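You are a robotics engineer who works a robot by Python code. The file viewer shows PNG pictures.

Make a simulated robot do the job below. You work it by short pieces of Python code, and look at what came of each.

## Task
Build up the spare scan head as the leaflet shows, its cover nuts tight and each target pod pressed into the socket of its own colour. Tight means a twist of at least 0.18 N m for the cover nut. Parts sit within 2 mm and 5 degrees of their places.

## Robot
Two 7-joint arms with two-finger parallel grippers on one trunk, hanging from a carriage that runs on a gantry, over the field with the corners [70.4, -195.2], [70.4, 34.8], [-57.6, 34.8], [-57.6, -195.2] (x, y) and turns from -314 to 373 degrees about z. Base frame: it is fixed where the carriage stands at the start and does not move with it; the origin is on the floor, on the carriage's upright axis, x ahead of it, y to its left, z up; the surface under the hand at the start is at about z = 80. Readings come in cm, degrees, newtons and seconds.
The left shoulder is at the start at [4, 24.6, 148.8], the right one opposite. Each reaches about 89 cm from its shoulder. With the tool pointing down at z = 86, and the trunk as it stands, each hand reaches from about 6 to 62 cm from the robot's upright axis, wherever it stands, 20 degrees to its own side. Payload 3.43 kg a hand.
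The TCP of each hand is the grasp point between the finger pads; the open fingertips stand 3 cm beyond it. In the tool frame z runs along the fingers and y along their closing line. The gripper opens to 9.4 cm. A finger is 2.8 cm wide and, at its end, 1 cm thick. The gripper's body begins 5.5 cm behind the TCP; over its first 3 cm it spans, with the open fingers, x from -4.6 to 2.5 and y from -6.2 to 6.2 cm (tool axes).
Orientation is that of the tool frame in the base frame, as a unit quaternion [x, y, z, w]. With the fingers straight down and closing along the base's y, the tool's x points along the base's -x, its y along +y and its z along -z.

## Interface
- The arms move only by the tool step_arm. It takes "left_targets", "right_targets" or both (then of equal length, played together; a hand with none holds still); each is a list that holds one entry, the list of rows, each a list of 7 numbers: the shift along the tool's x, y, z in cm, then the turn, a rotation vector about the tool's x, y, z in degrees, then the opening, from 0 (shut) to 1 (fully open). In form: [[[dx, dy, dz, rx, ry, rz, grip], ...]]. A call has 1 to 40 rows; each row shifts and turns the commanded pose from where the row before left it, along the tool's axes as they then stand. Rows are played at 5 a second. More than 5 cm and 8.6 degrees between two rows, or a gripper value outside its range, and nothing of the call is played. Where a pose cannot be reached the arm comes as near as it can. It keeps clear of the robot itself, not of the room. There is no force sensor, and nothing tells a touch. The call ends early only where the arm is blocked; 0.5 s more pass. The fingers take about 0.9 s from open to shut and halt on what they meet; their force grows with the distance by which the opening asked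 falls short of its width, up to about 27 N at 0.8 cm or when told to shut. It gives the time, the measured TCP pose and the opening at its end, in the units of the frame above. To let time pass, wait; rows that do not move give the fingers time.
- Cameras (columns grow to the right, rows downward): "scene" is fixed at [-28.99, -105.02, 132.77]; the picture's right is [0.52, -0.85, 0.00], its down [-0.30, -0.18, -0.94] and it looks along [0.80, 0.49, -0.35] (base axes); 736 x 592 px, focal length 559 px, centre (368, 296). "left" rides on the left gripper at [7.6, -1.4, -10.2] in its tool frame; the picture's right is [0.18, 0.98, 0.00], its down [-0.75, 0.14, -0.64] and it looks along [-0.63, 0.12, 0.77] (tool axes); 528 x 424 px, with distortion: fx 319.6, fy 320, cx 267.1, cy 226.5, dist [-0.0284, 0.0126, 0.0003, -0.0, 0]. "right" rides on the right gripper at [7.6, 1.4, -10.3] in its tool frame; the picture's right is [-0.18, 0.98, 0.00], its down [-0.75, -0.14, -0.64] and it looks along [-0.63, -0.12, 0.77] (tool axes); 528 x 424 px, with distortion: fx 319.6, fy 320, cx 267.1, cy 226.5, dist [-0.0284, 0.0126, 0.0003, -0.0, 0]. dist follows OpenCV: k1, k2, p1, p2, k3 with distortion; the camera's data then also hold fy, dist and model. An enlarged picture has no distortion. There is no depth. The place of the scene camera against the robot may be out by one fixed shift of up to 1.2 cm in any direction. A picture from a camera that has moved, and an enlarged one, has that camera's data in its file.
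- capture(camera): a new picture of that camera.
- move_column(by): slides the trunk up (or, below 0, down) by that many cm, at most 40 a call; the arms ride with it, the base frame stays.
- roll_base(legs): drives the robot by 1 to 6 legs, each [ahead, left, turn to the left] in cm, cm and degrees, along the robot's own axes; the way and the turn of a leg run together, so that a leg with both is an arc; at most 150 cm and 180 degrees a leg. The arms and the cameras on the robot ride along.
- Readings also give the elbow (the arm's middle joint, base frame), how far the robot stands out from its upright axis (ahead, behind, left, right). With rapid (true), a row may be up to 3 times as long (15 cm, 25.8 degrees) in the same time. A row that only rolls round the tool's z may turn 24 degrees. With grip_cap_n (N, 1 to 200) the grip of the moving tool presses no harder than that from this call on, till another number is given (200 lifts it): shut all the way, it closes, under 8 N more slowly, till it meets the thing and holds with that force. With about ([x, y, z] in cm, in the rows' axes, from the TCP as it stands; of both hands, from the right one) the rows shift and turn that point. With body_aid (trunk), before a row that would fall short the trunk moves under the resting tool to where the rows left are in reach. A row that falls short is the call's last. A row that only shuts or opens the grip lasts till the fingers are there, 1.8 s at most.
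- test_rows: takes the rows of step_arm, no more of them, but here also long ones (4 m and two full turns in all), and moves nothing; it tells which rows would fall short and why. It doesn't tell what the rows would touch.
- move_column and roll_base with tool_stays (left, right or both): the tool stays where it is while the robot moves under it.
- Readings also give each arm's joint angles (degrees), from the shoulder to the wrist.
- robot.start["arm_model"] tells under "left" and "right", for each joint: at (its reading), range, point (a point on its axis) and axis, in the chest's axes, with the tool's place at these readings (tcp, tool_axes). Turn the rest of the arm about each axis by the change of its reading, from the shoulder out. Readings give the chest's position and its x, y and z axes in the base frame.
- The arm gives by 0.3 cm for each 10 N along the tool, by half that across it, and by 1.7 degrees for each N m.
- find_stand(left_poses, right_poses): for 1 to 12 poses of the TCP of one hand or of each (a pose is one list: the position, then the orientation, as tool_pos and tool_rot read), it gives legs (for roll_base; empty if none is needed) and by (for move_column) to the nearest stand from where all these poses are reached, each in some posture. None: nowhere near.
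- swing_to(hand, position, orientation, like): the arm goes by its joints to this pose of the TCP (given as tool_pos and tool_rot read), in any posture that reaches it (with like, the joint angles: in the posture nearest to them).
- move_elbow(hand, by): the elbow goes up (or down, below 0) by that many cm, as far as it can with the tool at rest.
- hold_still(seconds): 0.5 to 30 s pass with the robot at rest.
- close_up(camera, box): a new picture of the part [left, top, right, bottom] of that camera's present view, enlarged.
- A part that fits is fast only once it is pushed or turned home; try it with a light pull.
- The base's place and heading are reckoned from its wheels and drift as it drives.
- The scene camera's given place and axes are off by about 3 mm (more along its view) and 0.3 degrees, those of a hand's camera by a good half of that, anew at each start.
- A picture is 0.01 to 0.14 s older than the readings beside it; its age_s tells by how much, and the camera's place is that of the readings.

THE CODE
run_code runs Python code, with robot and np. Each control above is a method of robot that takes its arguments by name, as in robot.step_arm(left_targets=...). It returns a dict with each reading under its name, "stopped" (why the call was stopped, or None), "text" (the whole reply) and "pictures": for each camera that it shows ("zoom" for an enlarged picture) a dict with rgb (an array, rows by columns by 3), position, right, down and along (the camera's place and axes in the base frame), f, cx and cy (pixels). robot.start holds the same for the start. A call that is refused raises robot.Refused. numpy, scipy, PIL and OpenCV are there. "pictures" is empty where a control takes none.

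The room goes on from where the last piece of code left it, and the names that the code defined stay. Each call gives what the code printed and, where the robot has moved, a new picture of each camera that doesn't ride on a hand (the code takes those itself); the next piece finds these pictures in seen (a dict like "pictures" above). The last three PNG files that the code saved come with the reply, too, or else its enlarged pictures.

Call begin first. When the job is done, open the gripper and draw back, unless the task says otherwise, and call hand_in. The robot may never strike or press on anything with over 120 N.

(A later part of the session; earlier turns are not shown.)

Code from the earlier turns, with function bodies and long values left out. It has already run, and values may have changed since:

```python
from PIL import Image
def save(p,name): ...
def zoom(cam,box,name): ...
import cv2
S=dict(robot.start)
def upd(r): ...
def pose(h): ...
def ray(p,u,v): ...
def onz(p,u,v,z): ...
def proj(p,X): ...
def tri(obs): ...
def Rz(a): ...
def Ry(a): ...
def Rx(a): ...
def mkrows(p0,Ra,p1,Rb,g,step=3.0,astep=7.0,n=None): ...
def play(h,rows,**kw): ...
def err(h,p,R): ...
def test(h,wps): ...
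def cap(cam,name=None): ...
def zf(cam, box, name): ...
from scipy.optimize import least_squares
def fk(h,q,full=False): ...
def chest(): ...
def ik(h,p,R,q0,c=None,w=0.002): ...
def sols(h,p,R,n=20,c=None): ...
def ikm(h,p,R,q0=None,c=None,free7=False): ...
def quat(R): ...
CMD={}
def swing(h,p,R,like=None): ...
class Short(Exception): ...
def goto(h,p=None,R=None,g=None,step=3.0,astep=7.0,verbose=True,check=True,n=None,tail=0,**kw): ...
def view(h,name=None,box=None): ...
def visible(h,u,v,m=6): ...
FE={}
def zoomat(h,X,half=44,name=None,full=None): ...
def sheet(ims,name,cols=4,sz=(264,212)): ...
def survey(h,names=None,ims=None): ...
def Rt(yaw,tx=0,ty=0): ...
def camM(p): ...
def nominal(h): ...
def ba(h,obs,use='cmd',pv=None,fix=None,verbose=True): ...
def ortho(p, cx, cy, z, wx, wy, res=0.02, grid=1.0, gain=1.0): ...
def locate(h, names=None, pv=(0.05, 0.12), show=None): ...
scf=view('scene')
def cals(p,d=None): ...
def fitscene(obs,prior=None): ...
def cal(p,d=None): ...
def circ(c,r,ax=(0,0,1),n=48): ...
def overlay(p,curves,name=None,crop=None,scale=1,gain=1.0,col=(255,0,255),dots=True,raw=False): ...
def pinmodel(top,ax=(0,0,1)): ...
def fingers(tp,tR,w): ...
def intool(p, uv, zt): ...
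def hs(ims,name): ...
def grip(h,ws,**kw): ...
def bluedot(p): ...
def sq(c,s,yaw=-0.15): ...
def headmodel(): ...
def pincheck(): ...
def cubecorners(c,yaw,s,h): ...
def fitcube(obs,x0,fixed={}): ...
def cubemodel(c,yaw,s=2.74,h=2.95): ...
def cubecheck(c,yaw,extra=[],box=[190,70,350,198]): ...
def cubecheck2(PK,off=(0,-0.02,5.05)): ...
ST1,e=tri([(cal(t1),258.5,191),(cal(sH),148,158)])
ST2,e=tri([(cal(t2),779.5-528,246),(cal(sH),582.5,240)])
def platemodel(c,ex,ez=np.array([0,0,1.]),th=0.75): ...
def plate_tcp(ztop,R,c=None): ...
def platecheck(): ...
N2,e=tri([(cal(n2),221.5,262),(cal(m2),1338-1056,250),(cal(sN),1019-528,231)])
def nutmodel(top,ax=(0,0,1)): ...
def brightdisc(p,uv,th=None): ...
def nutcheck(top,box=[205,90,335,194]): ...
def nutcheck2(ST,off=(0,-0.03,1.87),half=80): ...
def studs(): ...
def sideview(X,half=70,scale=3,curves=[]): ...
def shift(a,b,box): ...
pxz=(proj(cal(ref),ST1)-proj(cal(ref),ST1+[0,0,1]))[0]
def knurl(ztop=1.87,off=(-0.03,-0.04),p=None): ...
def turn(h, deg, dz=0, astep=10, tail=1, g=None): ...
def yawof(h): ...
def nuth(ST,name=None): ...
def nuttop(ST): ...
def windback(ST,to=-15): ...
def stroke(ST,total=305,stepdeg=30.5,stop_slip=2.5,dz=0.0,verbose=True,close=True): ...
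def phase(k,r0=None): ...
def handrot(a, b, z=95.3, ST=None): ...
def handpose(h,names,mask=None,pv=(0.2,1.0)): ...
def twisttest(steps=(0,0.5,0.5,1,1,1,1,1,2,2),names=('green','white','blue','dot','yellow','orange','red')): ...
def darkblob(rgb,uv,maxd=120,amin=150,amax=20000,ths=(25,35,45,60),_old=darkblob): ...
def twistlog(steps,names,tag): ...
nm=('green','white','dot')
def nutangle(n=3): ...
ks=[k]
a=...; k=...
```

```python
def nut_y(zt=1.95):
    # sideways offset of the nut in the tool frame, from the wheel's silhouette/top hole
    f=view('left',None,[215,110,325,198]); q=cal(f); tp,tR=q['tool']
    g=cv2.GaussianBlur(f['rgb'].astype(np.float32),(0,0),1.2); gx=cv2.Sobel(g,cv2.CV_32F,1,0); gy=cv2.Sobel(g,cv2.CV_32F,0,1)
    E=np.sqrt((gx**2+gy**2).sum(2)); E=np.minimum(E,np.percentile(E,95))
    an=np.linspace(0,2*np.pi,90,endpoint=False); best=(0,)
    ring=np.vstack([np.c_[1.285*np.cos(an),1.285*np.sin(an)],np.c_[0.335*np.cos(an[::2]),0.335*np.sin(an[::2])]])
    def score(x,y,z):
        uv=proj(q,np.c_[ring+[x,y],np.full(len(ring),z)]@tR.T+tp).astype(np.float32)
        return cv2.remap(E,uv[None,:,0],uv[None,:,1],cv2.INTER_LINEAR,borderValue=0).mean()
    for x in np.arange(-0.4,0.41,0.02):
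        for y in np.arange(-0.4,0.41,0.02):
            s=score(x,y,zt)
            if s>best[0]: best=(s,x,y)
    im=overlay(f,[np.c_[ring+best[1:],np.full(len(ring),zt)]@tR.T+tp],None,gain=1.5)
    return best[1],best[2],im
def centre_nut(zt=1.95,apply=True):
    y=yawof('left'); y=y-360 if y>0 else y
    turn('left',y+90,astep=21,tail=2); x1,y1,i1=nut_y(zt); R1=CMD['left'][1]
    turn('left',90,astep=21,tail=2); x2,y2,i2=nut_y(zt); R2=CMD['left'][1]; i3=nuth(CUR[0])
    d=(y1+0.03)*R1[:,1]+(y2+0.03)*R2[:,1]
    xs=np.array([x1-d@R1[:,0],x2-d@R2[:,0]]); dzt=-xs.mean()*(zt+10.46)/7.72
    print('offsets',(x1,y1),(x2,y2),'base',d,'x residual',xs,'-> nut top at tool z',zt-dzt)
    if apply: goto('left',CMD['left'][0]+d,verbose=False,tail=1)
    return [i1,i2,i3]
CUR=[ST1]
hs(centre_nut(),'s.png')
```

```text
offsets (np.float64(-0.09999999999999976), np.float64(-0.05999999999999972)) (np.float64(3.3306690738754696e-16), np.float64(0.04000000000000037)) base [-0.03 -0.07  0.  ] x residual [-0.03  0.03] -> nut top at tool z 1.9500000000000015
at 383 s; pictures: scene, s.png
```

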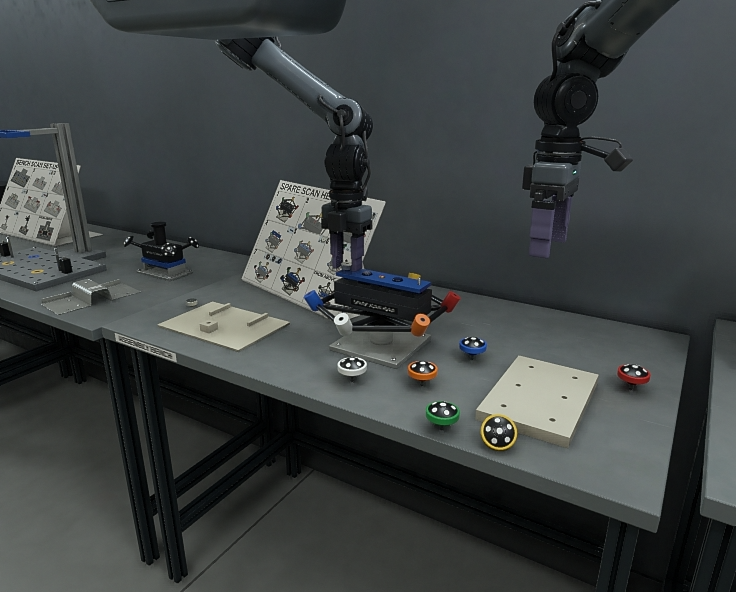

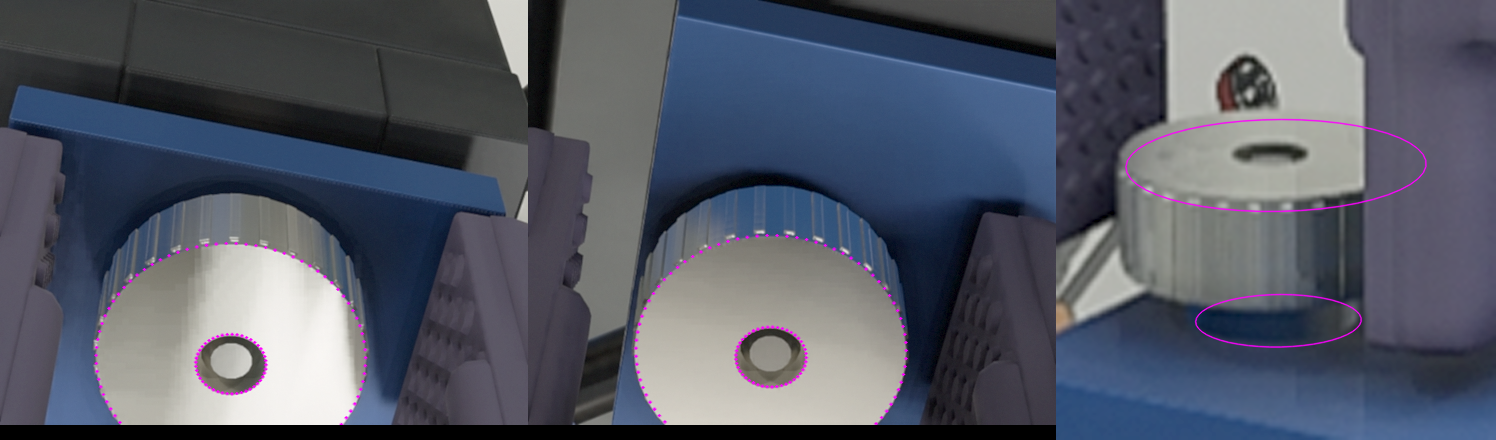

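```python
def nutangle(zt=1.95):
    y=yawof('left'); y=y-360 if y>0 else y
    if abs(y+180)>1:
        turn('left',y+160,astep=21,tail=0); turn('left',20,astep=10,tail=2)
    x,y_,im=nut_y(zt); k,f=knurl(zt,off=(x,y_)); return round(phase(k)[0],1),k,(round(x,2),round(y_,2))
def passes(n,deg=60,zt=1.95):
    a,k,o=nutangle(zt); print('angle',a,o); ks=[k]
    for i in range(n):
        grip('left',[3.1,2.6,2.0,1.2,0,0]); ls=[]
        for j in range(4): ls.append(turn('left',deg/4,astep=5,tail=0)[1][2])
        grip('left',[3.2,3.7,3.7]); l2=err('left',*CMD['left'])[1][2]
        a,k,o=nutangle(zt); l3=err('left',*CMD['left'])[1][2]; ks.append(k); print('lags',np.round(ls,2),'free',round(l2,2),round(l3,2),'angle',a,o,S['left_tool_pos'])
    Image.fromarray(cv2.resize(np.vstack(ks),None,fx=2,fy=1.5)).save('k.png')
passes(3)
```

```text
angle 3.2 (np.float64(-0.08), np.float64(0.04))
width 2.46 t 384.7
width 3.67 t 390.4
lags [0.86 0.82 1.1  0.67] free 0.67 0.46 angle 1.7 (np.float64(-0.02), np.float64(0.02)) [64.89, -42.68, 98.72]
width 2.47 t 394.5
width 3.65 t 399.6
lags [0.86 0.93 0.69 0.77] free 0.67 0.23 angle -0.5 (np.float64(0.0), np.float64(0.0)) [64.84, -42.82, 98.68]
width 2.48 t 403.7
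width 3.68 t 408.8
lags [0.64 0.68 0.95 0.82] free 0.77 0.23 angle -3.2 (np.float64(-0.08), np.float64(0.02)) [64.91, -42.71, 98.73]
at 411 s; pictures: scene, k.png
```

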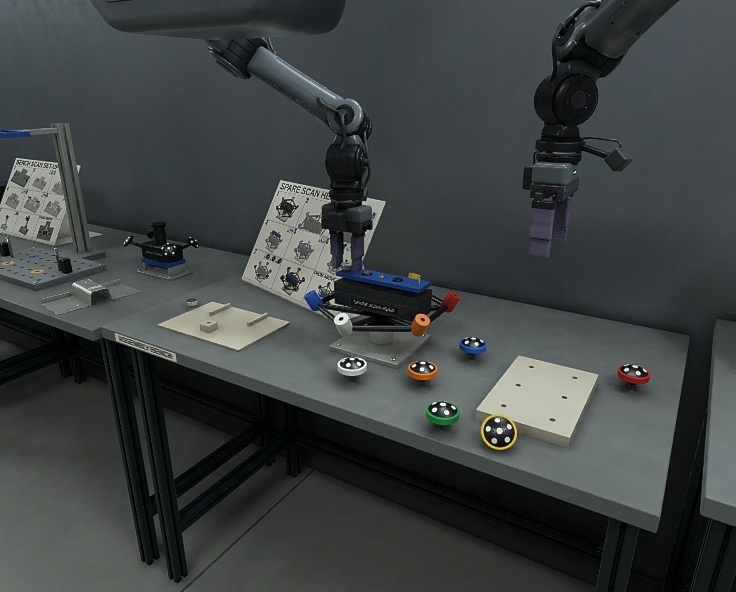

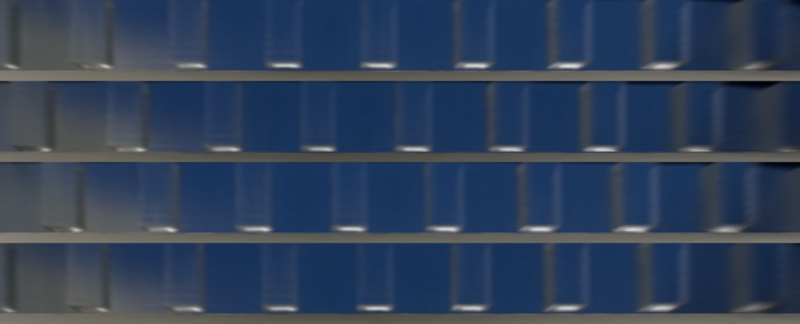

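```python
y=yawof('left'); y=y-360 if y>0 else y
turn('left',y+90,astep=21,tail=1)
pz=CMD['left'][0].copy()
goto('left',pz+[0,0,0.35],step=0.2,tail=2,verbose=False)
grip('left',[3.1,2.6,2.0,1.2,0,0])
ref=zoomat('scene',ST1,half=61,full=scf); z0=CMD['left'][0][2]
u,v=proj(cal(ref),CMD['left'][0]+[0,0,-0.2])[0].astype(int); box=(u-55,v-50,u+10,v+40)
for dz in(0.2,0.4,0.6,0.8,1.0,1.2):
    goto('left',[pz[0],pz[1],z0-dz],step=0.1,tail=2,verbose=False)
    s=zoomat('scene',ST1,half=61,full=scf); d,mx=shift(ref['rgb'],s['rgb'],box); mv=d[1]/pxz[1]
    print(dz,'moved',round(mv,3),'force N',round((dz-mv)/0.03,1),round(mx,2))
    if mv>0.2: break
goto('left',[pz[0],pz[1],z0-mv],step=0.2,tail=1,verbose=False)
grip('left',[3.2,3.7,3.7]); print(S['left_tool_pos'],CMD['left'][0])
```

```text
width 2.51 t 416.2
left cmd [ 64.871 -42.848  98.735] err [-0.001  0.118  0.345] [-0.16 -0.    0.57] w 2.51 t 417.3 q [ 54.  18. -95.  89. -71. -34.  67.]
0.2 moved -0.0 force N 6.7 0.99
left cmd [ 64.871 -42.848  98.535] err [0.009 0.108 0.535] [0.08 0.08 0.49] w 2.51 t 418.4 q [ 54.  18. -95.  88. -71. -34.  67.]
0.4 moved -0.001 force N 13.4 0.97
left cmd [ 64.871 -42.848  98.335] err [0.059 0.078 0.635] [0.   0.   0.49] w 2.51 t 419.3 q [ 53.  18. -95.  88. -71. -34.  67.]
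0.6 moved 0.143 force N 15.2 0.96
left cmd [ 64.871 -42.848  98.135] err [0.029 0.058 0.625] [0.   0.   0.49] w 2.51 t 420.4 q [ 53.  18. -95.  88. -71. -34.  67.]
0.8 moved 0.267 force N 17.8 0.96
width 3.68 t 423.1
[64.89, -42.79, 98.78] [ 64.871 -42.848  98.669]
at 423 s; pictures: scene, 1182_zoom.png, 1185_zoom.png, 1188_zoom.png
```

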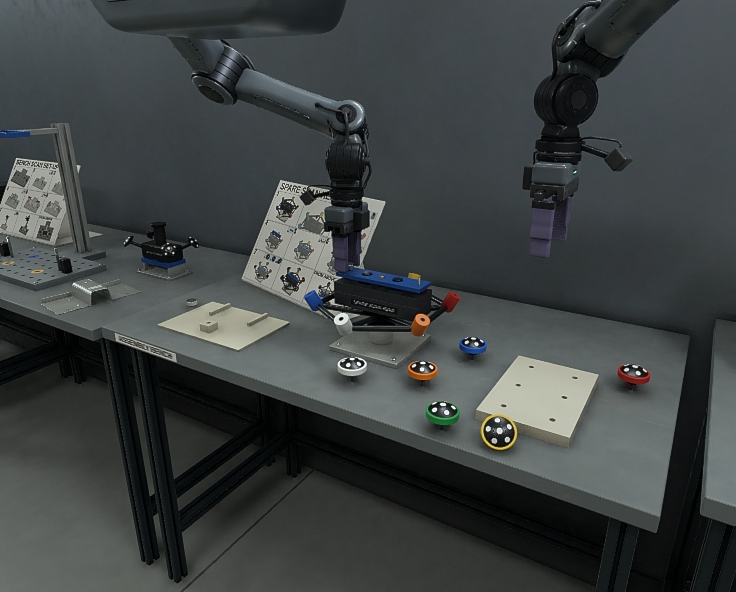

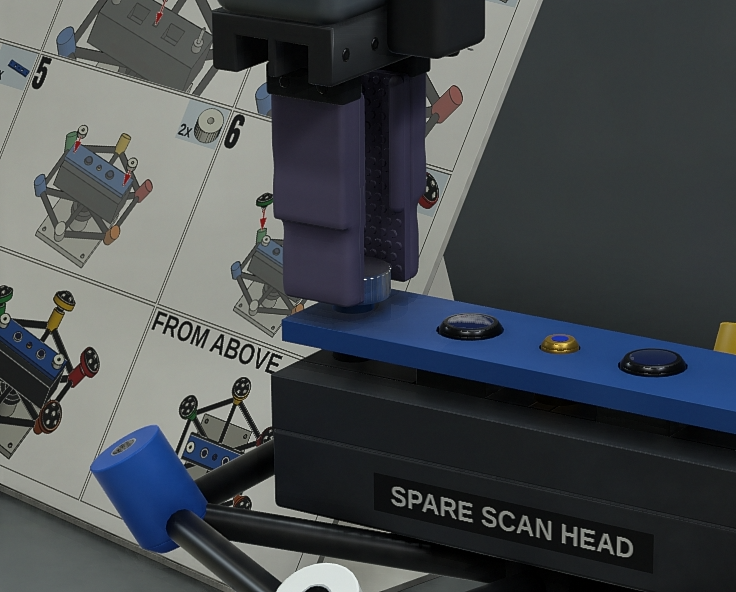

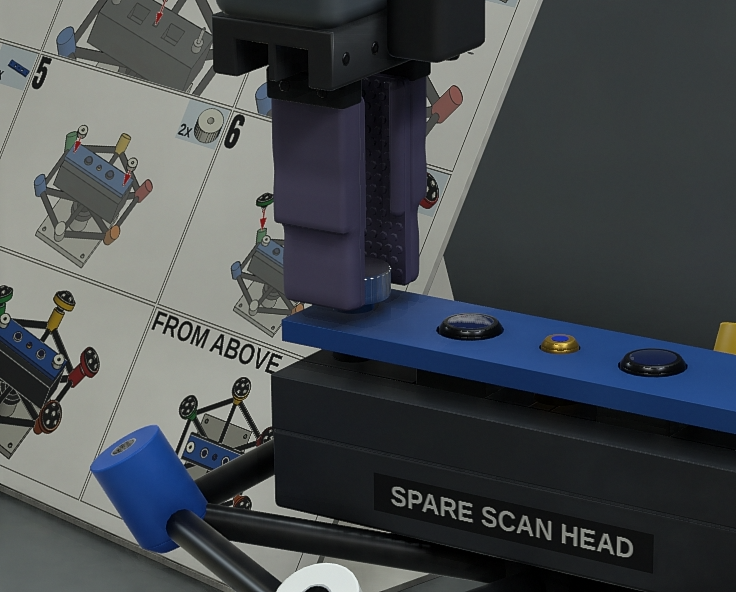

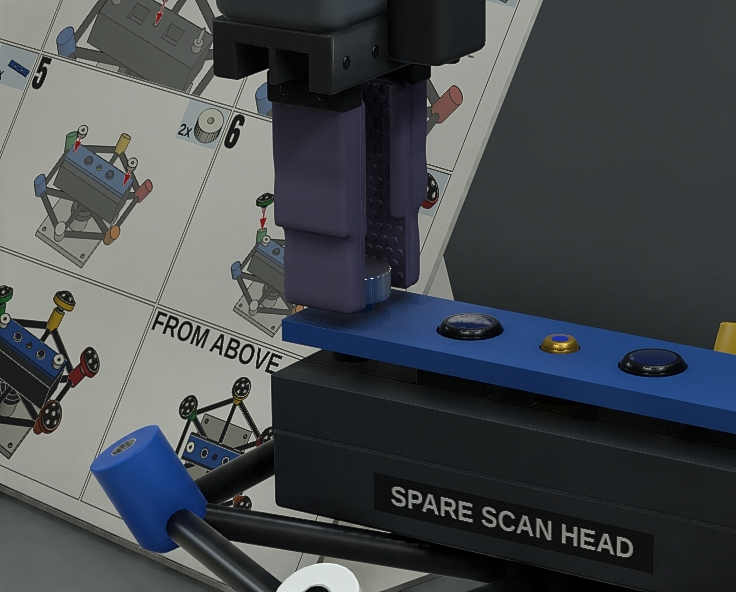

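```python
def sknurl(ST,c=None):
    s=zoomat('scene',ST,half=61,full=scf); q=cal(s)
    a0=np.degrees(np.arctan2(q['position'][1]-ST[1],q['position'][0]-ST[0]))
    an=np.radians(a0-np.arange(-50,50,0.25)); rows=[]   # clockwise to the right of the strip
    c=np.array([ST[0],ST[1]])+np.array([-0.52,0.85])*0.05 if c is None else c
    for z in np.linspace(97.1,96.0,45):
        P=np.c_[c[0]+1.31*np.cos(an),c[1]+1.31*np.sin(an),np.full(len(an),z)]
        uv=proj(q,P).astype(np.float32); rows.append(cv2.remap(s['rgb'],uv[None,:,0],uv[None,:,1],cv2.INTER_CUBIC)[0])
    k=np.array(rows); G_=k.astype(float).mean(2); A=np.arange(-50,50,0.25); m=(A>-25)&(A<47); out=[]
    for r in range(8,24):
        t=G_[r:r+3].mean(0); t=t-cv2.GaussianBlur(t[None],(0,0),20)[0]; c_=np.sum((t*np.exp(2j*np.pi*A/12))[m])/m.sum(); out.append((abs(c_),np.degrees(np.angle(c_))/30,r))
    return max(out),k
def toyaw(t):
    y=yawof('left'); y=y-360 if y>0 else y
    if abs(y-t)>0.5: turn('left',y-t,astep=21,tail=1)
def passes(ST,n,deg=120,astep=6):
    toyaw(-180); a,k=sknurl(ST); ks=[k]; last=a[1]; print(np.round(a,1))
    for i in range(n):
        toyaw(-180+deg)
        grip('left',[3.1,2.6,2.0,1.2,0,0])
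        turn('left',deg,astep=astep,tail=0)
        grip('left',[3.2,3.7,3.7])
        a,k=sknurl(ST); ks.append(k); print('advance mod 12:',round((a[1]-last+2)%12-2,1),np.round(a,1),S['left_tool_pos']); last=a[1]
    Image.fromarray(cv2.resize(np.vstack(ks),None,fx=2,fy=2)).save('k.png')
passes(ST1,4,deg=60)
```

```text
[16.4  5.2 13. ]
width 2.48 t 427.6
width 3.67 t 431.3
advance mod 12: 2.1 [19.4 -4.6 13. ] [64.91, -42.85, 98.73]
width 2.51 t 434.1
width 3.7 t 438.0
advance mod 12: 1.2 [18.9 -3.5 13. ] [64.81, -42.66, 98.8]
width 2.48 t 440.6
width 3.67 t 445.8
advance mod 12: 1.8 [19.1 -1.6 13. ] [64.9, -42.73, 98.91]
width 2.48 t 448.5
width 3.74 t 452.2
advance mod 12: 2.5 [17.6  0.8 13. ] [64.94, -42.75, 98.64]
at 452 s; pictures: scene, k.png
```

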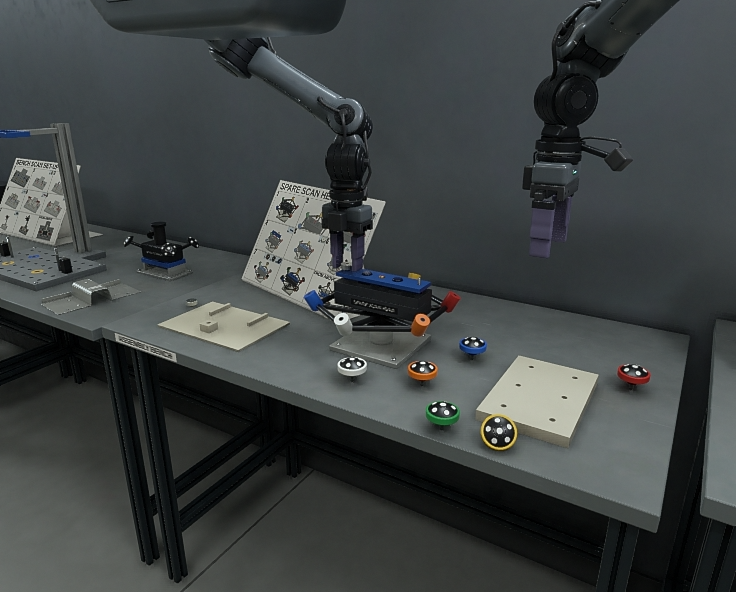

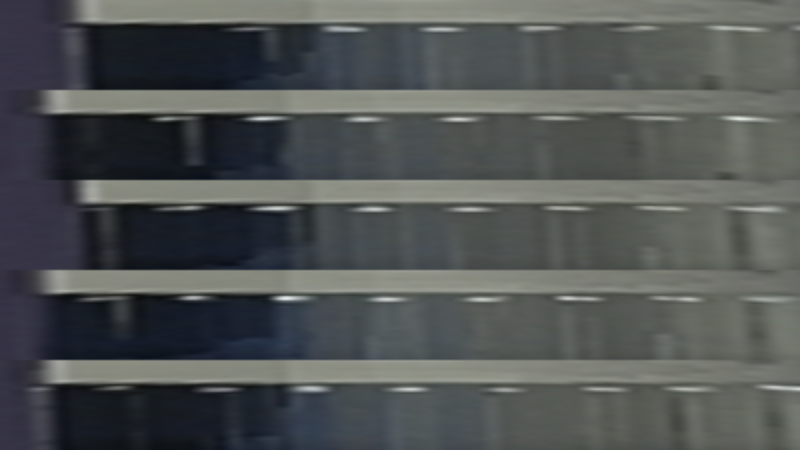

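```python
passes(ST1,2,deg=130,astep=10)
hs([nuth(ST1)],'s.png')
toyaw(-90)
goto('left',CMD['left'][0]+[0,0,6],g=4.4/9.4,step=2)
swing('left',[58,-22,104],Rt(-90),like=[70,55,-118,124,-58,-33,65])
goto('left',[N2[0],N2[1],92],step=3)
goto('left',[N2[0],N2[1],84.5],step=1.5,tail=2)
x,y_,im=nut_y(3.02); print(x,y_)
tp,tR=CMD['left']; s1=zoomat('scene',tp-[0,0,3],half=61)
hs([im,overlay(s1,fingers(tp,tR,4.4)+nutmodel(np.array([N2[0],N2[1],81.48])),None,crop=(tp-[0,0,3],106),scale=3,dots=False,gain=1.5)],'s2.png')
```

```text
[17.5  0.8 13. ]
width 2.46 t 456.1
width 3.74 t 460.6
advance mod 12: 3.9 [17.7  4.8 13. ] [64.96, -42.8, 98.81]
width 2.48 t 464.5
width 3.73 t 470.1
advance mod 12: 3.3 [20.  -3.9 13. ] [64.94, -42.89, 98.78]
left cmd [ 64.871 -42.848 104.669] err [-0.141 -0.032  0.051] [-0.08 -0.08  0.65] w 4.43 t 472.8 q [  64.   18. -100.   98.  -75.  -27.   79.]
swing left [57.97, -22.03, 104.04] [-0.03 -0.03  0.04] [ 0.243  0.081 -0.162] None [67.2, 54.7, -113.7, 120.1, -57.7, -31.6, 59.0]
left cmd [59.539  0.549 92.   ] err [-0.009  0.001  0.07 ] [-0.16 -0.   -0.24] w 4.43 t 477.0 q [  57.   66. -119.   86.  -30.   -9.   18.]
left cmd [59.539  0.549 84.5  ] err [-0.009 -0.039  0.12 ] [ 0.    0.   -0.24] w 4.43 t 478.6 q [  48.   54. -120.   68.  -21.   -3.   20.]
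-0.07999999999999974 0.04000000000000037
at 479 s; pictures: scene, k.png, s.png, s2.png
```

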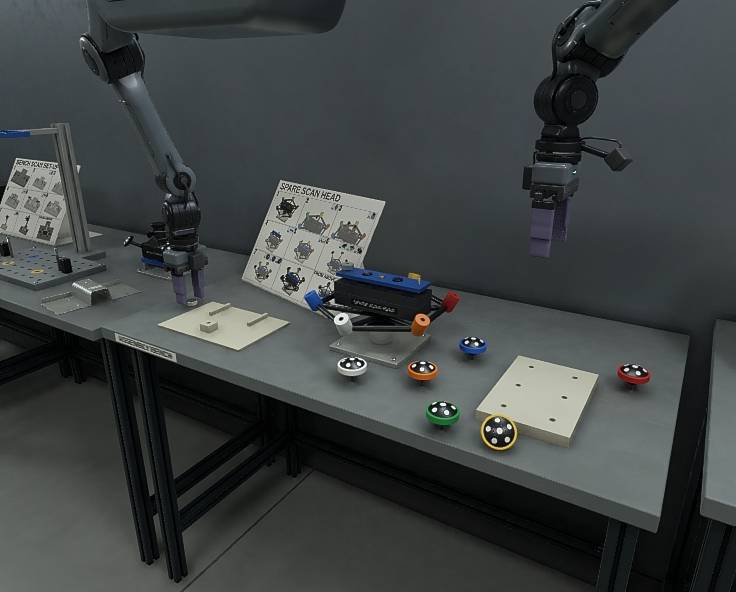

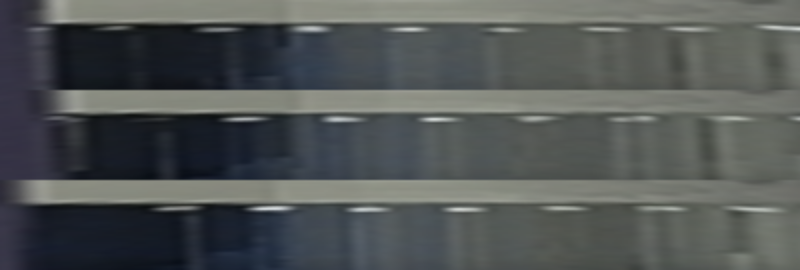

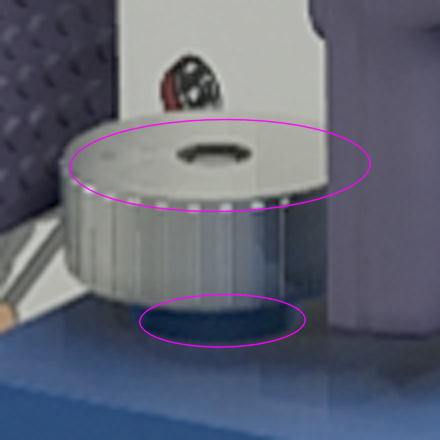

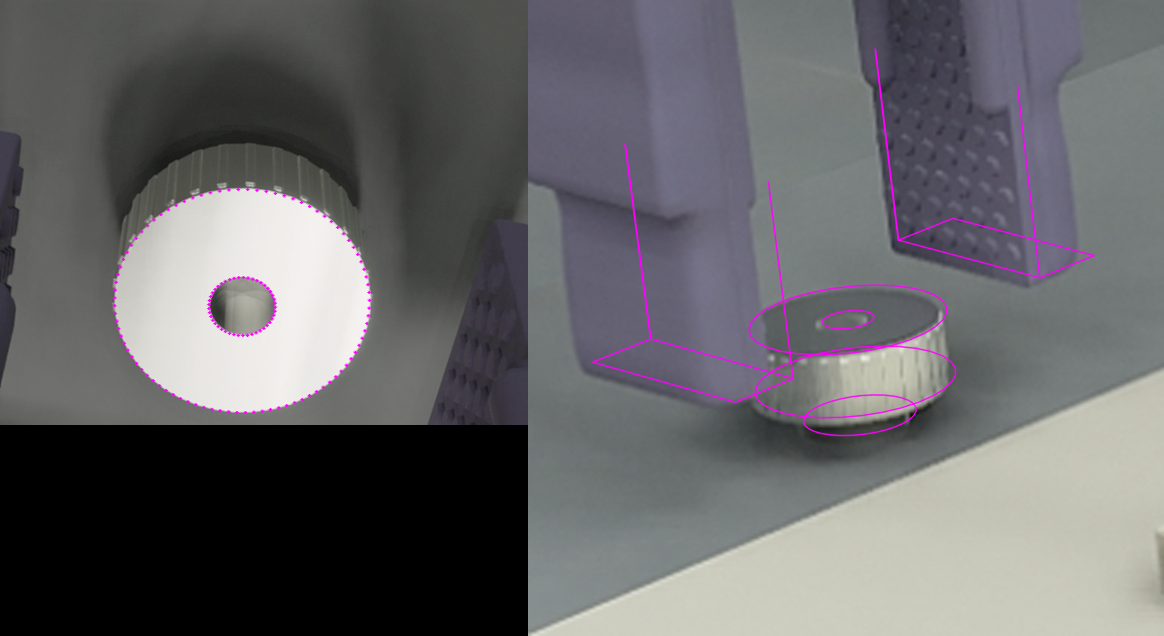

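```python
goto('left',[N2[0]+0.07,N2[1]-0.06,83.35],step=0.4,tail=2)
grip('left',[3.7,3.2,2.7,2.2,1.4,0,0])
goto('left',[N2[0],N2[1],88],step=1.5,tail=1)
x,y_,im0=nut_y(1.87); print('in hand',x,y_); NOFF=np.array([x,y_,1.87])
goto('left',[57,-18,104],step=3)
goto('left',[ST2[0],ST2[1],104],step=3)
goto('left',[ST2[0],ST2[1],100.8],step=1,tail=2)
def nutcheck3(ST):
    f2=view('left',None,[225,100,313,171]); tp,tR=CMD['left']
    axis=[circ(tp+tR@np.array([NOFF[0],NOFF[1],z]),0.28) for z in(tp[2]-96.6,tp[2]-95.95,tp[2]-95.3)]
    s1=zoomat('scene',ST,half=61)
    hs([overlay(f2,axis,None,scale=1.5,dots=True,gain=1.3),overlay(s1,nutmodel(tp+tR@NOFF)+studs(),None,crop=(ST,80),scale=4,dots=False,gain=1.5)],'s.png')
nutcheck3(ST2)
```

```text
left cmd [59.609  0.489 83.35 ] err [0.151 0.001 0.05 ] [ 0.    0.   -0.24] w 4.43 t 479.7 q [  46.   52. -120.   65.  -21.   -2.   20.]
width 2.44 t 481.6
left cmd [59.539  0.549 88.   ] err [-0.059  0.221  0.05 ] [-0.08 -0.08 -0.24] w 2.44 t 482.8 q [  52.   60. -121.   77.  -24.   -6.   19.]
in hand 0.04000000000000037 -0.0399999999999997
left cmd [ 57. -18. 104.] err [0.12 0.12 0.06] [-0.08 -0.08 -0.16] w 2.44 t 485.0 q [  69.   63. -116.  122.  -54.  -31.   51.]
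left cmd [ 64.748 -59.618 104.   ] err [0.122 0.238 0.09 ] [ 0.    0.   -0.16] w 2.44 t 488.4 q [  66.  -11. -106.   70.  -71.  -18.   82.]
left cmd [ 64.748 -59.618 100.8  ] err [0.052 0.108 0.08 ] [-0.16 -0.   -0.16] w 2.44 t 489.7 q [  64.  -13. -110.   66.  -67.  -17.   80.]
at 490 s; pictures: scene, s.png
```

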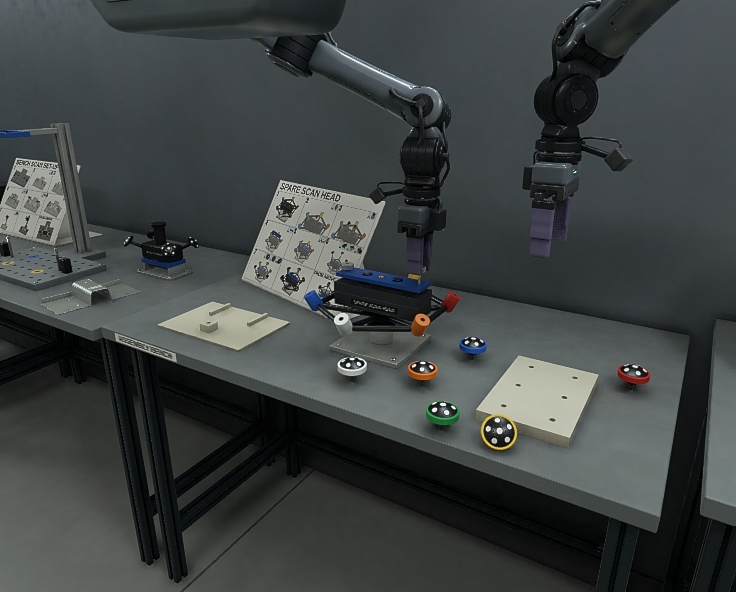

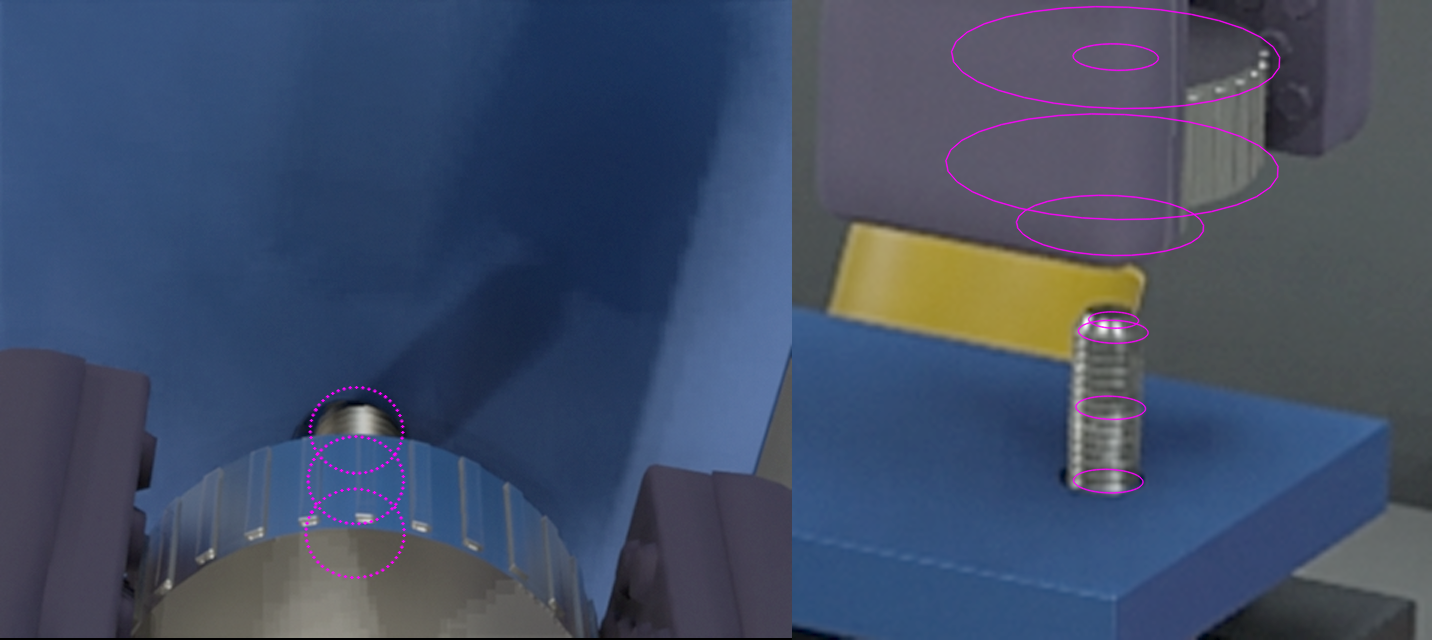

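```python
NT=np.array([ST2[0]+0.0,ST2[1]-0.09,0]); CUR=[ST2]
goto('left',NT+[0,0,100.25],step=0.2,tail=2)
ref=zoomat('scene',ST2,half=61,full=scf); z0=CMD['left'][0][2]
u,v=proj(cal(ref),CMD['left'][0]+[0,0,-0.5])[0].astype(int); box=(u-55,v-50,u+50,v+40)
pxz=(proj(cal(ref),ST2)-proj(cal(ref),ST2+[0,0,1]))[0]
for z in(99.9,99.65,99.4,99.15,98.95,98.8,98.65):
    goto('left',NT+[0,0,z],step=0.1,tail=2,verbose=False)
    s=zoomat('scene',ST2,half=61,full=scf); d,mx=shift(ref['rgb'],s['rgb'],box)
    lag=(z0-z)-d[1]/pxz[1]; print(z,'moved',round(d[1]/pxz[1],3),'lag',round(lag,3),'side',round((d[0]-d[1]*pxz[0]/pxz[1])/28,3),round(mx,2),S['left_tool_pos'])
    if lag>0.13: break
tp,tR=CMD['left']; hs([sideview(ST2,scale=4,curves=nutmodel(tp+tR@NOFF))],'s.png')
```

```text
left cmd [ 64.748 -59.708 100.25 ] err [0.122 0.158 0.12 ] [-0.08 -0.08 -0.16] w 2.44 t 490.8 q [  64.  -13. -110.   64.  -66.  -17.   79.]
99.9 moved 0.303 lag 0.047 side 0.008 0.99 [64.87, -59.56, 100.07]
99.65 moved 0.574 lag 0.026 side -0.002 0.98 [64.84, -59.6, 99.66]
99.4 moved 0.829 lag 0.021 side -0.007 0.99 [64.87, -59.45, 99.41]
99.15 moved 1.057 lag 0.043 side 0.017 0.97 [64.74, -59.61, 99.28]
98.95 moved 1.216 lag 0.084 side 0.04 0.98 [64.81, -59.6, 99.01]
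98.8 moved 1.217 lag 0.233 side 0.042 0.98 [64.81, -59.6, 99.01]
at 497 s; pictures: scene, s.png
```

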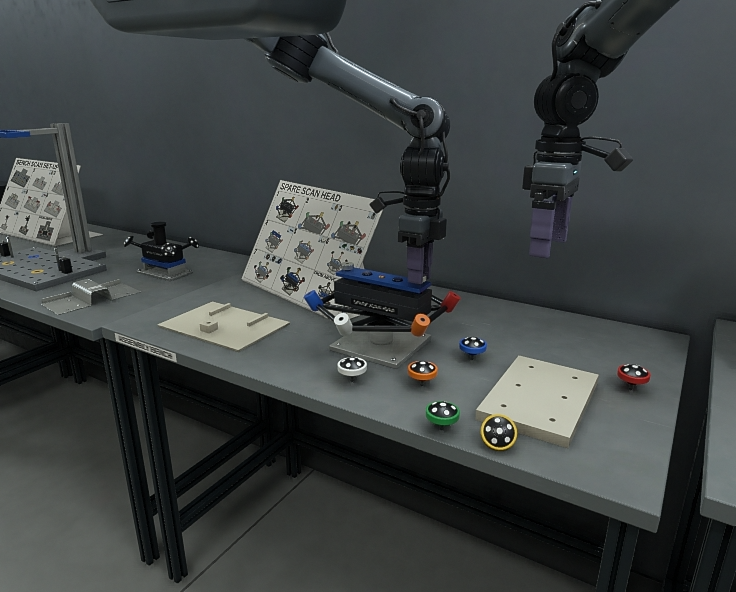

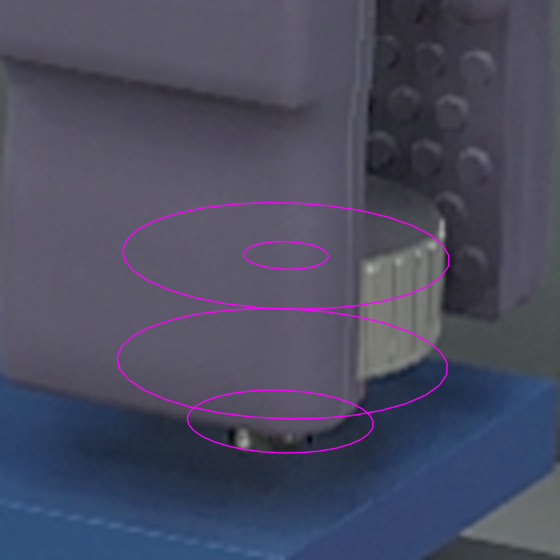

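```python
ZN=[1.87]
d=stroke(ST2,total=225,stepdeg=45,close=False,dz=0.0)
goto('left',NT+[0,0,98.95],verbose=False)
grip('left',[3.2,3.7,3.7])
def centre_nut(zt=1.87):
    toyaw(-180); x2,y2,i2=nut_y(zt); R2=CMD['left'][1]; i3=nuth(CUR[0])
    toyaw(-90); x1,y1,i1=nut_y(zt); R1=CMD['left'][1]
    d=(y1+0.02)*R1[:,1]+(y2+0.02)*R2[:,1]
    xs=np.array([x1-d@R1[:,0],x2-d@R2[:,0]]); dzt=xs.mean()*(zt+10.46)/7.72
    print('offsets',np.round([x1,y1,x2,y2],2),'base',d,'nut lower than wanted by',round(dzt,2),S['left_tool_pos'])
    goto('left',CMD['left'][0]+d-[0,0,np.clip(dzt,-0.2,0.2)],verbose=False,tail=1)
    return [i1,i2,i3]
hs(centre_nut(),'s.png')
```

```text
-135 [64.82, -59.6, 99.0] rot err [-0.11 -0.04  0.03] w 2.44 dphase -0.2 17.1
-180 [64.83, -59.61, 98.98] rot err [-0.11  0.11  0.11] w 2.44 dphase 0.3 21.9
135 [64.83, -59.62, 98.97] rot err [0.   0.   0.08] w 2.44 dphase 0.0 14.8
90 [64.81, -59.62, 98.96] rot err [-0.16 -0.16  0.  ] w 2.44 dphase -0.1 14.5
45 [64.88, -59.69, 98.97] rot err [-0.11 -0.04  0.28] w 2.44 dphase -0.1 11.8
width 3.74 t 507.2
offsets [-0.02  0.06  0.12  0.1 ] base [ 0.08 -0.12  0.  ] nut lower than wanted by 0.11 [64.8, -59.63, 99.0]
at 511 s; pictures: scene, k.png, s.png
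```

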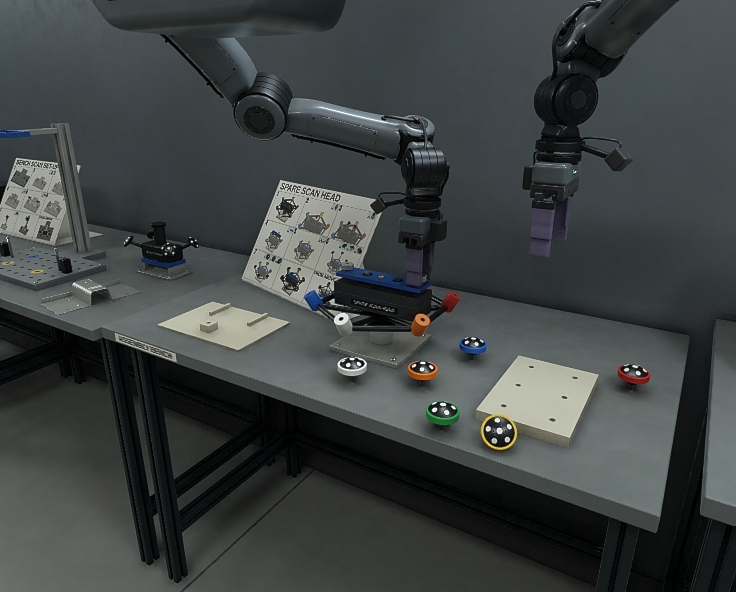

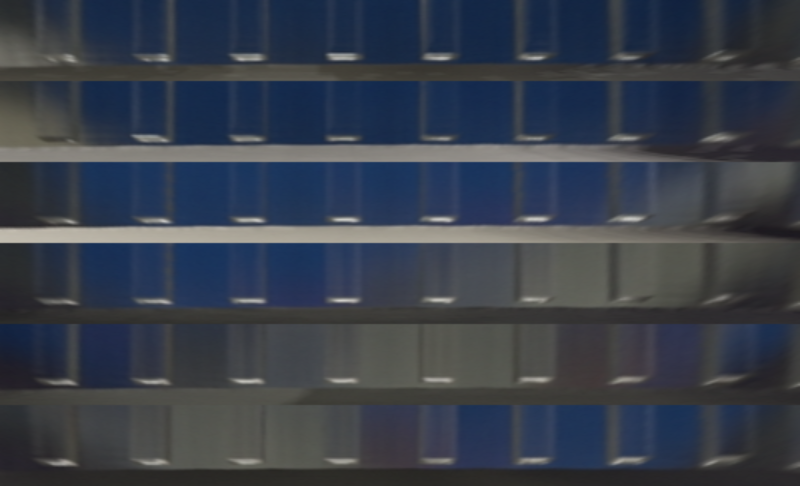

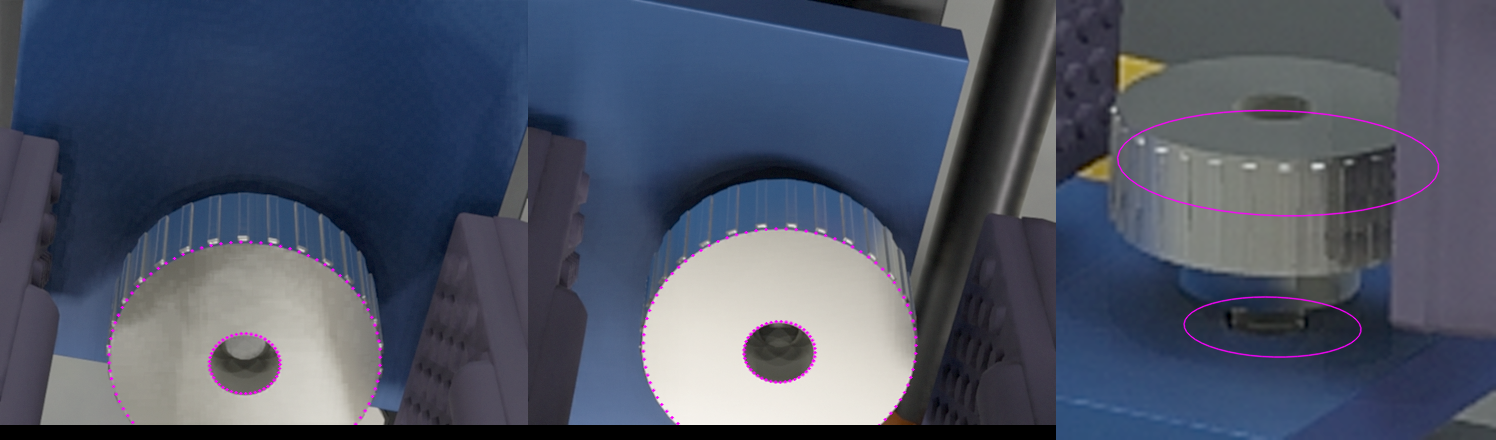

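```python
print(S['left_elbow'],S['left_joint angles'])
ims=[]
for i in range(3):
    toyaw(-25)
    d=stroke(ST2,total=290,stepdeg=58,dz=0.1)
    grip('left',[3.2,3.7,3.7]); print(S['left_elbow'],S['left_joint angles'])
    ims.append(centre_nut()[2])
    if d<289: break
hs(ims,'s.png')
```

```text
[53.99, -32.12, 128.06] [35.6, -10.9, -65.5, 55.9, -74.5, -61.2, 45.3]
width 2.52 t 514.8
-83 [64.92, -59.6, 98.88] rot err [ 0.16  0.01 -0.03] w 2.52 dphase -0.0 15.4
-141 [64.89, -59.69, 98.82] rot err [-0.14 -0.29  0.05] w 2.52 dphase -0.4 8.8
161 [64.9, -59.64, 98.8] rot err [-0.09  0.13 -0.23] w 2.52 dphase 0.4 14.9
103 [64.78, -59.51, 98.85] rot err [ 0.14  0.18 -0.18] w 2.52 dphase 0.4 10.9
45 [64.82, -59.53, 98.83] rot err [0.11 0.04 0.03] w 2.52 dphase 0.2 12.1
width 3.68 t 525.8
[62.37, -34.89, 139.75] [66.9, -16.7, -119.3, 62.8, -60.7, -9.9, -142.4]
offsets [ 0.06 -0.04 -0.04 -0.08] base [-0.02  0.06 -0.  ] nut lower than wanted by -0.02 [64.84, -59.79, 99.01]
width 2.5 t 532.6
-83 [64.78, -59.74, 99.01] rot err [ 0.17 -0.15  0.06] w 2.5 dphase -0.1 20.4
-141 [64.77, -59.73, 98.99] rot err [-0.07 -0.15 -0.1 ] w 2.5 dphase -0.4 9.8
161 [64.78, -59.73, 98.98] rot err [-0.13 -0.09  0.24] w 2.5 dphase 0.4 17.9
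103 [64.88, -59.63, 98.93] rot err [-0.18  0.14 -0.25] w 2.5 dphase 0.1 13.3
45 [64.88, -59.64, 98.92] rot err [-0.04  0.11  0.03] w 2.5 dphase -0.1 14.1
width 3.69 t 544.4
[62.6, -35.17, 139.74] [66.5, -16.5, -118.9, 62.7, -60.7, -10.3, -142.7]
offsets [ 0.02 -0.04  0.    0.02] base [-0.02 -0.04  0.  ] nut lower than wanted by 0.06 [64.93, -59.63, 98.87]
width 2.42 t 551.1
-83 [64.83, -59.63, 98.87] rot err [0.08 0.09 0.13] w 2.42 dphase -0.4 20.1
-141 [64.93, -59.59, 98.94] rot err [ 0.25 -0.03  0.26] w 2.42 dphase -0.7 8.2
161 [64.93, -59.64, 98.92] rot err [ 0.21 -0.15 -0.11] w 2.42 dphase 0.4 19.2
103 [64.81, -59.68, 98.84] rot err [ 0.11 -0.23  0.24] w 2.42 dphase -0.2 15.7
45 [64.77, -59.65, 98.82] rot err [-0.21 -0.09  0.39] w 2.42 dphase 0.1 14.8
width 3.76 t 563.2
[62.28, -34.99, 139.85] [66.1, -16.2, -118.6, 62.7, -60.6, -11.1, -142.6]
offsets [ 0.04 -0.04  0.1  -0.06] base [-0.02  0.04 -0.  ] nut lower than wanted by 0.1 [64.75, -59.61, 98.85]
at 567 s; pictures: scene, k.png, s.png
```

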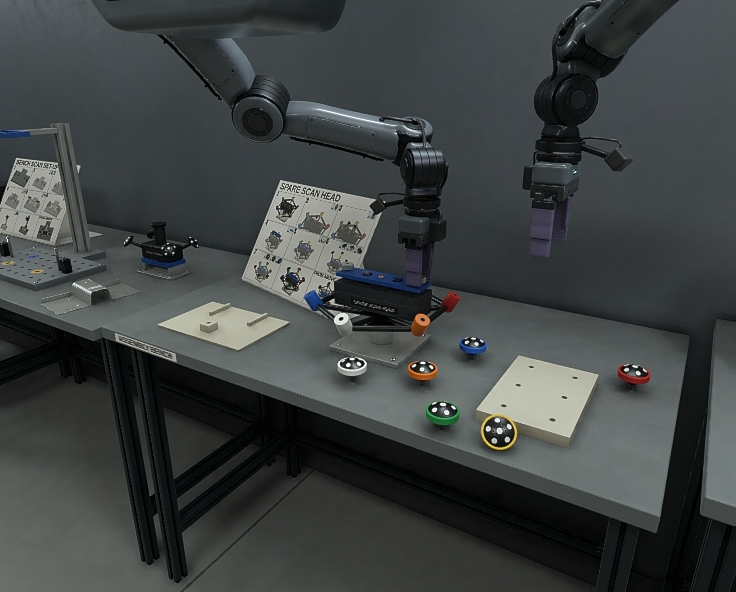

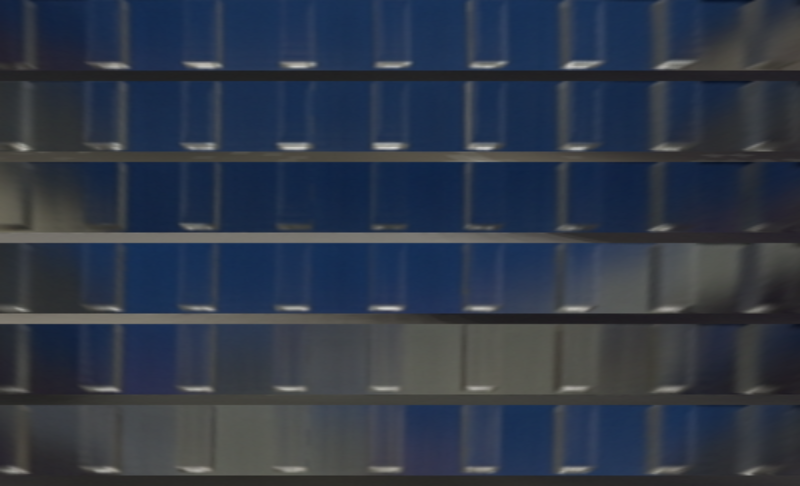

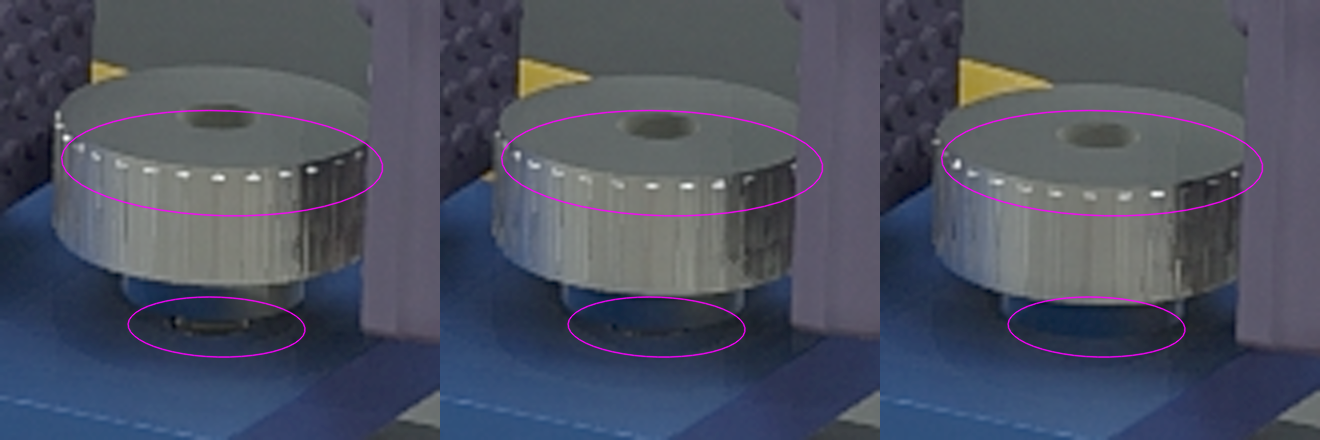

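```python
ims=[]
for i in range(2):
    toyaw(-25)
    d=stroke(ST2,total=290,stepdeg=29 if i==0 else 20,dz=0.1 if i==0 else 0.05)
    grip('left',[3.2,3.7,3.7])
    ims.append(centre_nut()[2])
    if d<289: break
hs(ims,'s.png')
```

```text
width 2.49 t 569.6
-54 [64.86, -59.64, 98.66] rot err [-0.21 -0.15  0.25] w 2.49 dphase -0.0 21.8
-83 [64.88, -59.63, 98.66] rot err [-0.15 -0.17  0.13] w 2.49 dphase -0.1 18.7
-112 [64.85, -59.61, 98.72] rot err [-0.19 -0.13  0.08] w 2.49 dphase 0.0 10.5
-141 [64.87, -59.63, 98.71] rot err [-0.18 -0.18  0.01] w 2.49 dphase -0.3 8.6
-170 [64.87, -59.66, 98.71] rot err [ 0.14 -0.33  0.1 ] w 2.49 dphase 0.7 16.2
161 [64.85, -59.73, 98.68] rot err [-0.04 -0.23  0.13] w 2.49 dphase 0.2 15.8
132 [64.84, -59.74, 98.68] rot err [-0.24 -0.27 -0.16] w 2.49 dphase 0.2 9.4
103 [64.82, -59.74, 98.68] rot err [-0.12 -0.34 -0.09] w 2.44 dphase -0.4 2.6
74 [64.8, -59.74, 98.67] rot err [-0.27 -0.21 -0.1 ] w 2.44 dphase 0.2 3.2
45 [64.7, -59.46, 98.66] rot err [-0.3   0.12  0.03] w 2.44 dphase 0.3 3.7
width 3.71 t 583.7
offsets [ 0.06  0.06  0.04 -0.02] base [ 0.08 -0.    0.  ] nut lower than wanted by 0.02 [64.68, -59.61, 98.75]
width 2.49 t 590.8
-45 [64.99, -59.71, 98.59] rot err [-0.21  0.09 -0.03] w 2.49 dphase 0.1 23.9
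-65 [64.97, -59.72, 98.59] rot err [-0.25  0.03 -0.09] w 2.49 dphase -0.0 20.2
-85 [64.95, -59.74, 98.57] rot err [0.08 0.08 0.35] w 2.49 dphase -1.0 16.3
-105 [64.88, -59.69, 98.81] rot err [0.18 0.14 0.3 ] w 2.47 dphase 3.4 11.6
-125 [64.88, -59.66, 98.81] rot err [0.05 0.15 0.44] w 2.43 dphase -2.1 0.6
-145 [64.87, -59.65, 98.81] rot err [0.22 0.07 0.64] w 2.43 dphase 1.9 0.2
-165 [64.87, -59.64, 98.8] rot err [0.34 0.04 0.4 ] w 2.43 dphase 1.4 0.2
175 [64.86, -59.57, 98.72] rot err [0.12 0.11 0.3 ] w 2.44 dphase -1.9 0.3
155 [64.87, -59.62, 98.65] rot err [-0.14 -0.09  0.4 ] w 2.49 dphase -3.9 0.1
135 [64.87, -59.65, 98.65] rot err [-0.09 -0.21  0.59] w 2.42 dphase 4.2 0.2
slip/torque
width 3.76 t 602.1
offsets [ 0.06 -0.06  0.06 -0.04] base [-0.04  0.02 -0.  ] nut lower than wanted by 0.11 [64.83, -59.65, 98.74]
left cmd [ 64.808 -59.748  98.217] err [0.002 0.158 0.493] [0. 0. 0.] w 3.76 t 605.0 q [ 37. -10. -68.  56. -75. -58.  47.]
at 605 s; pictures: scene, k.png, s.png
```

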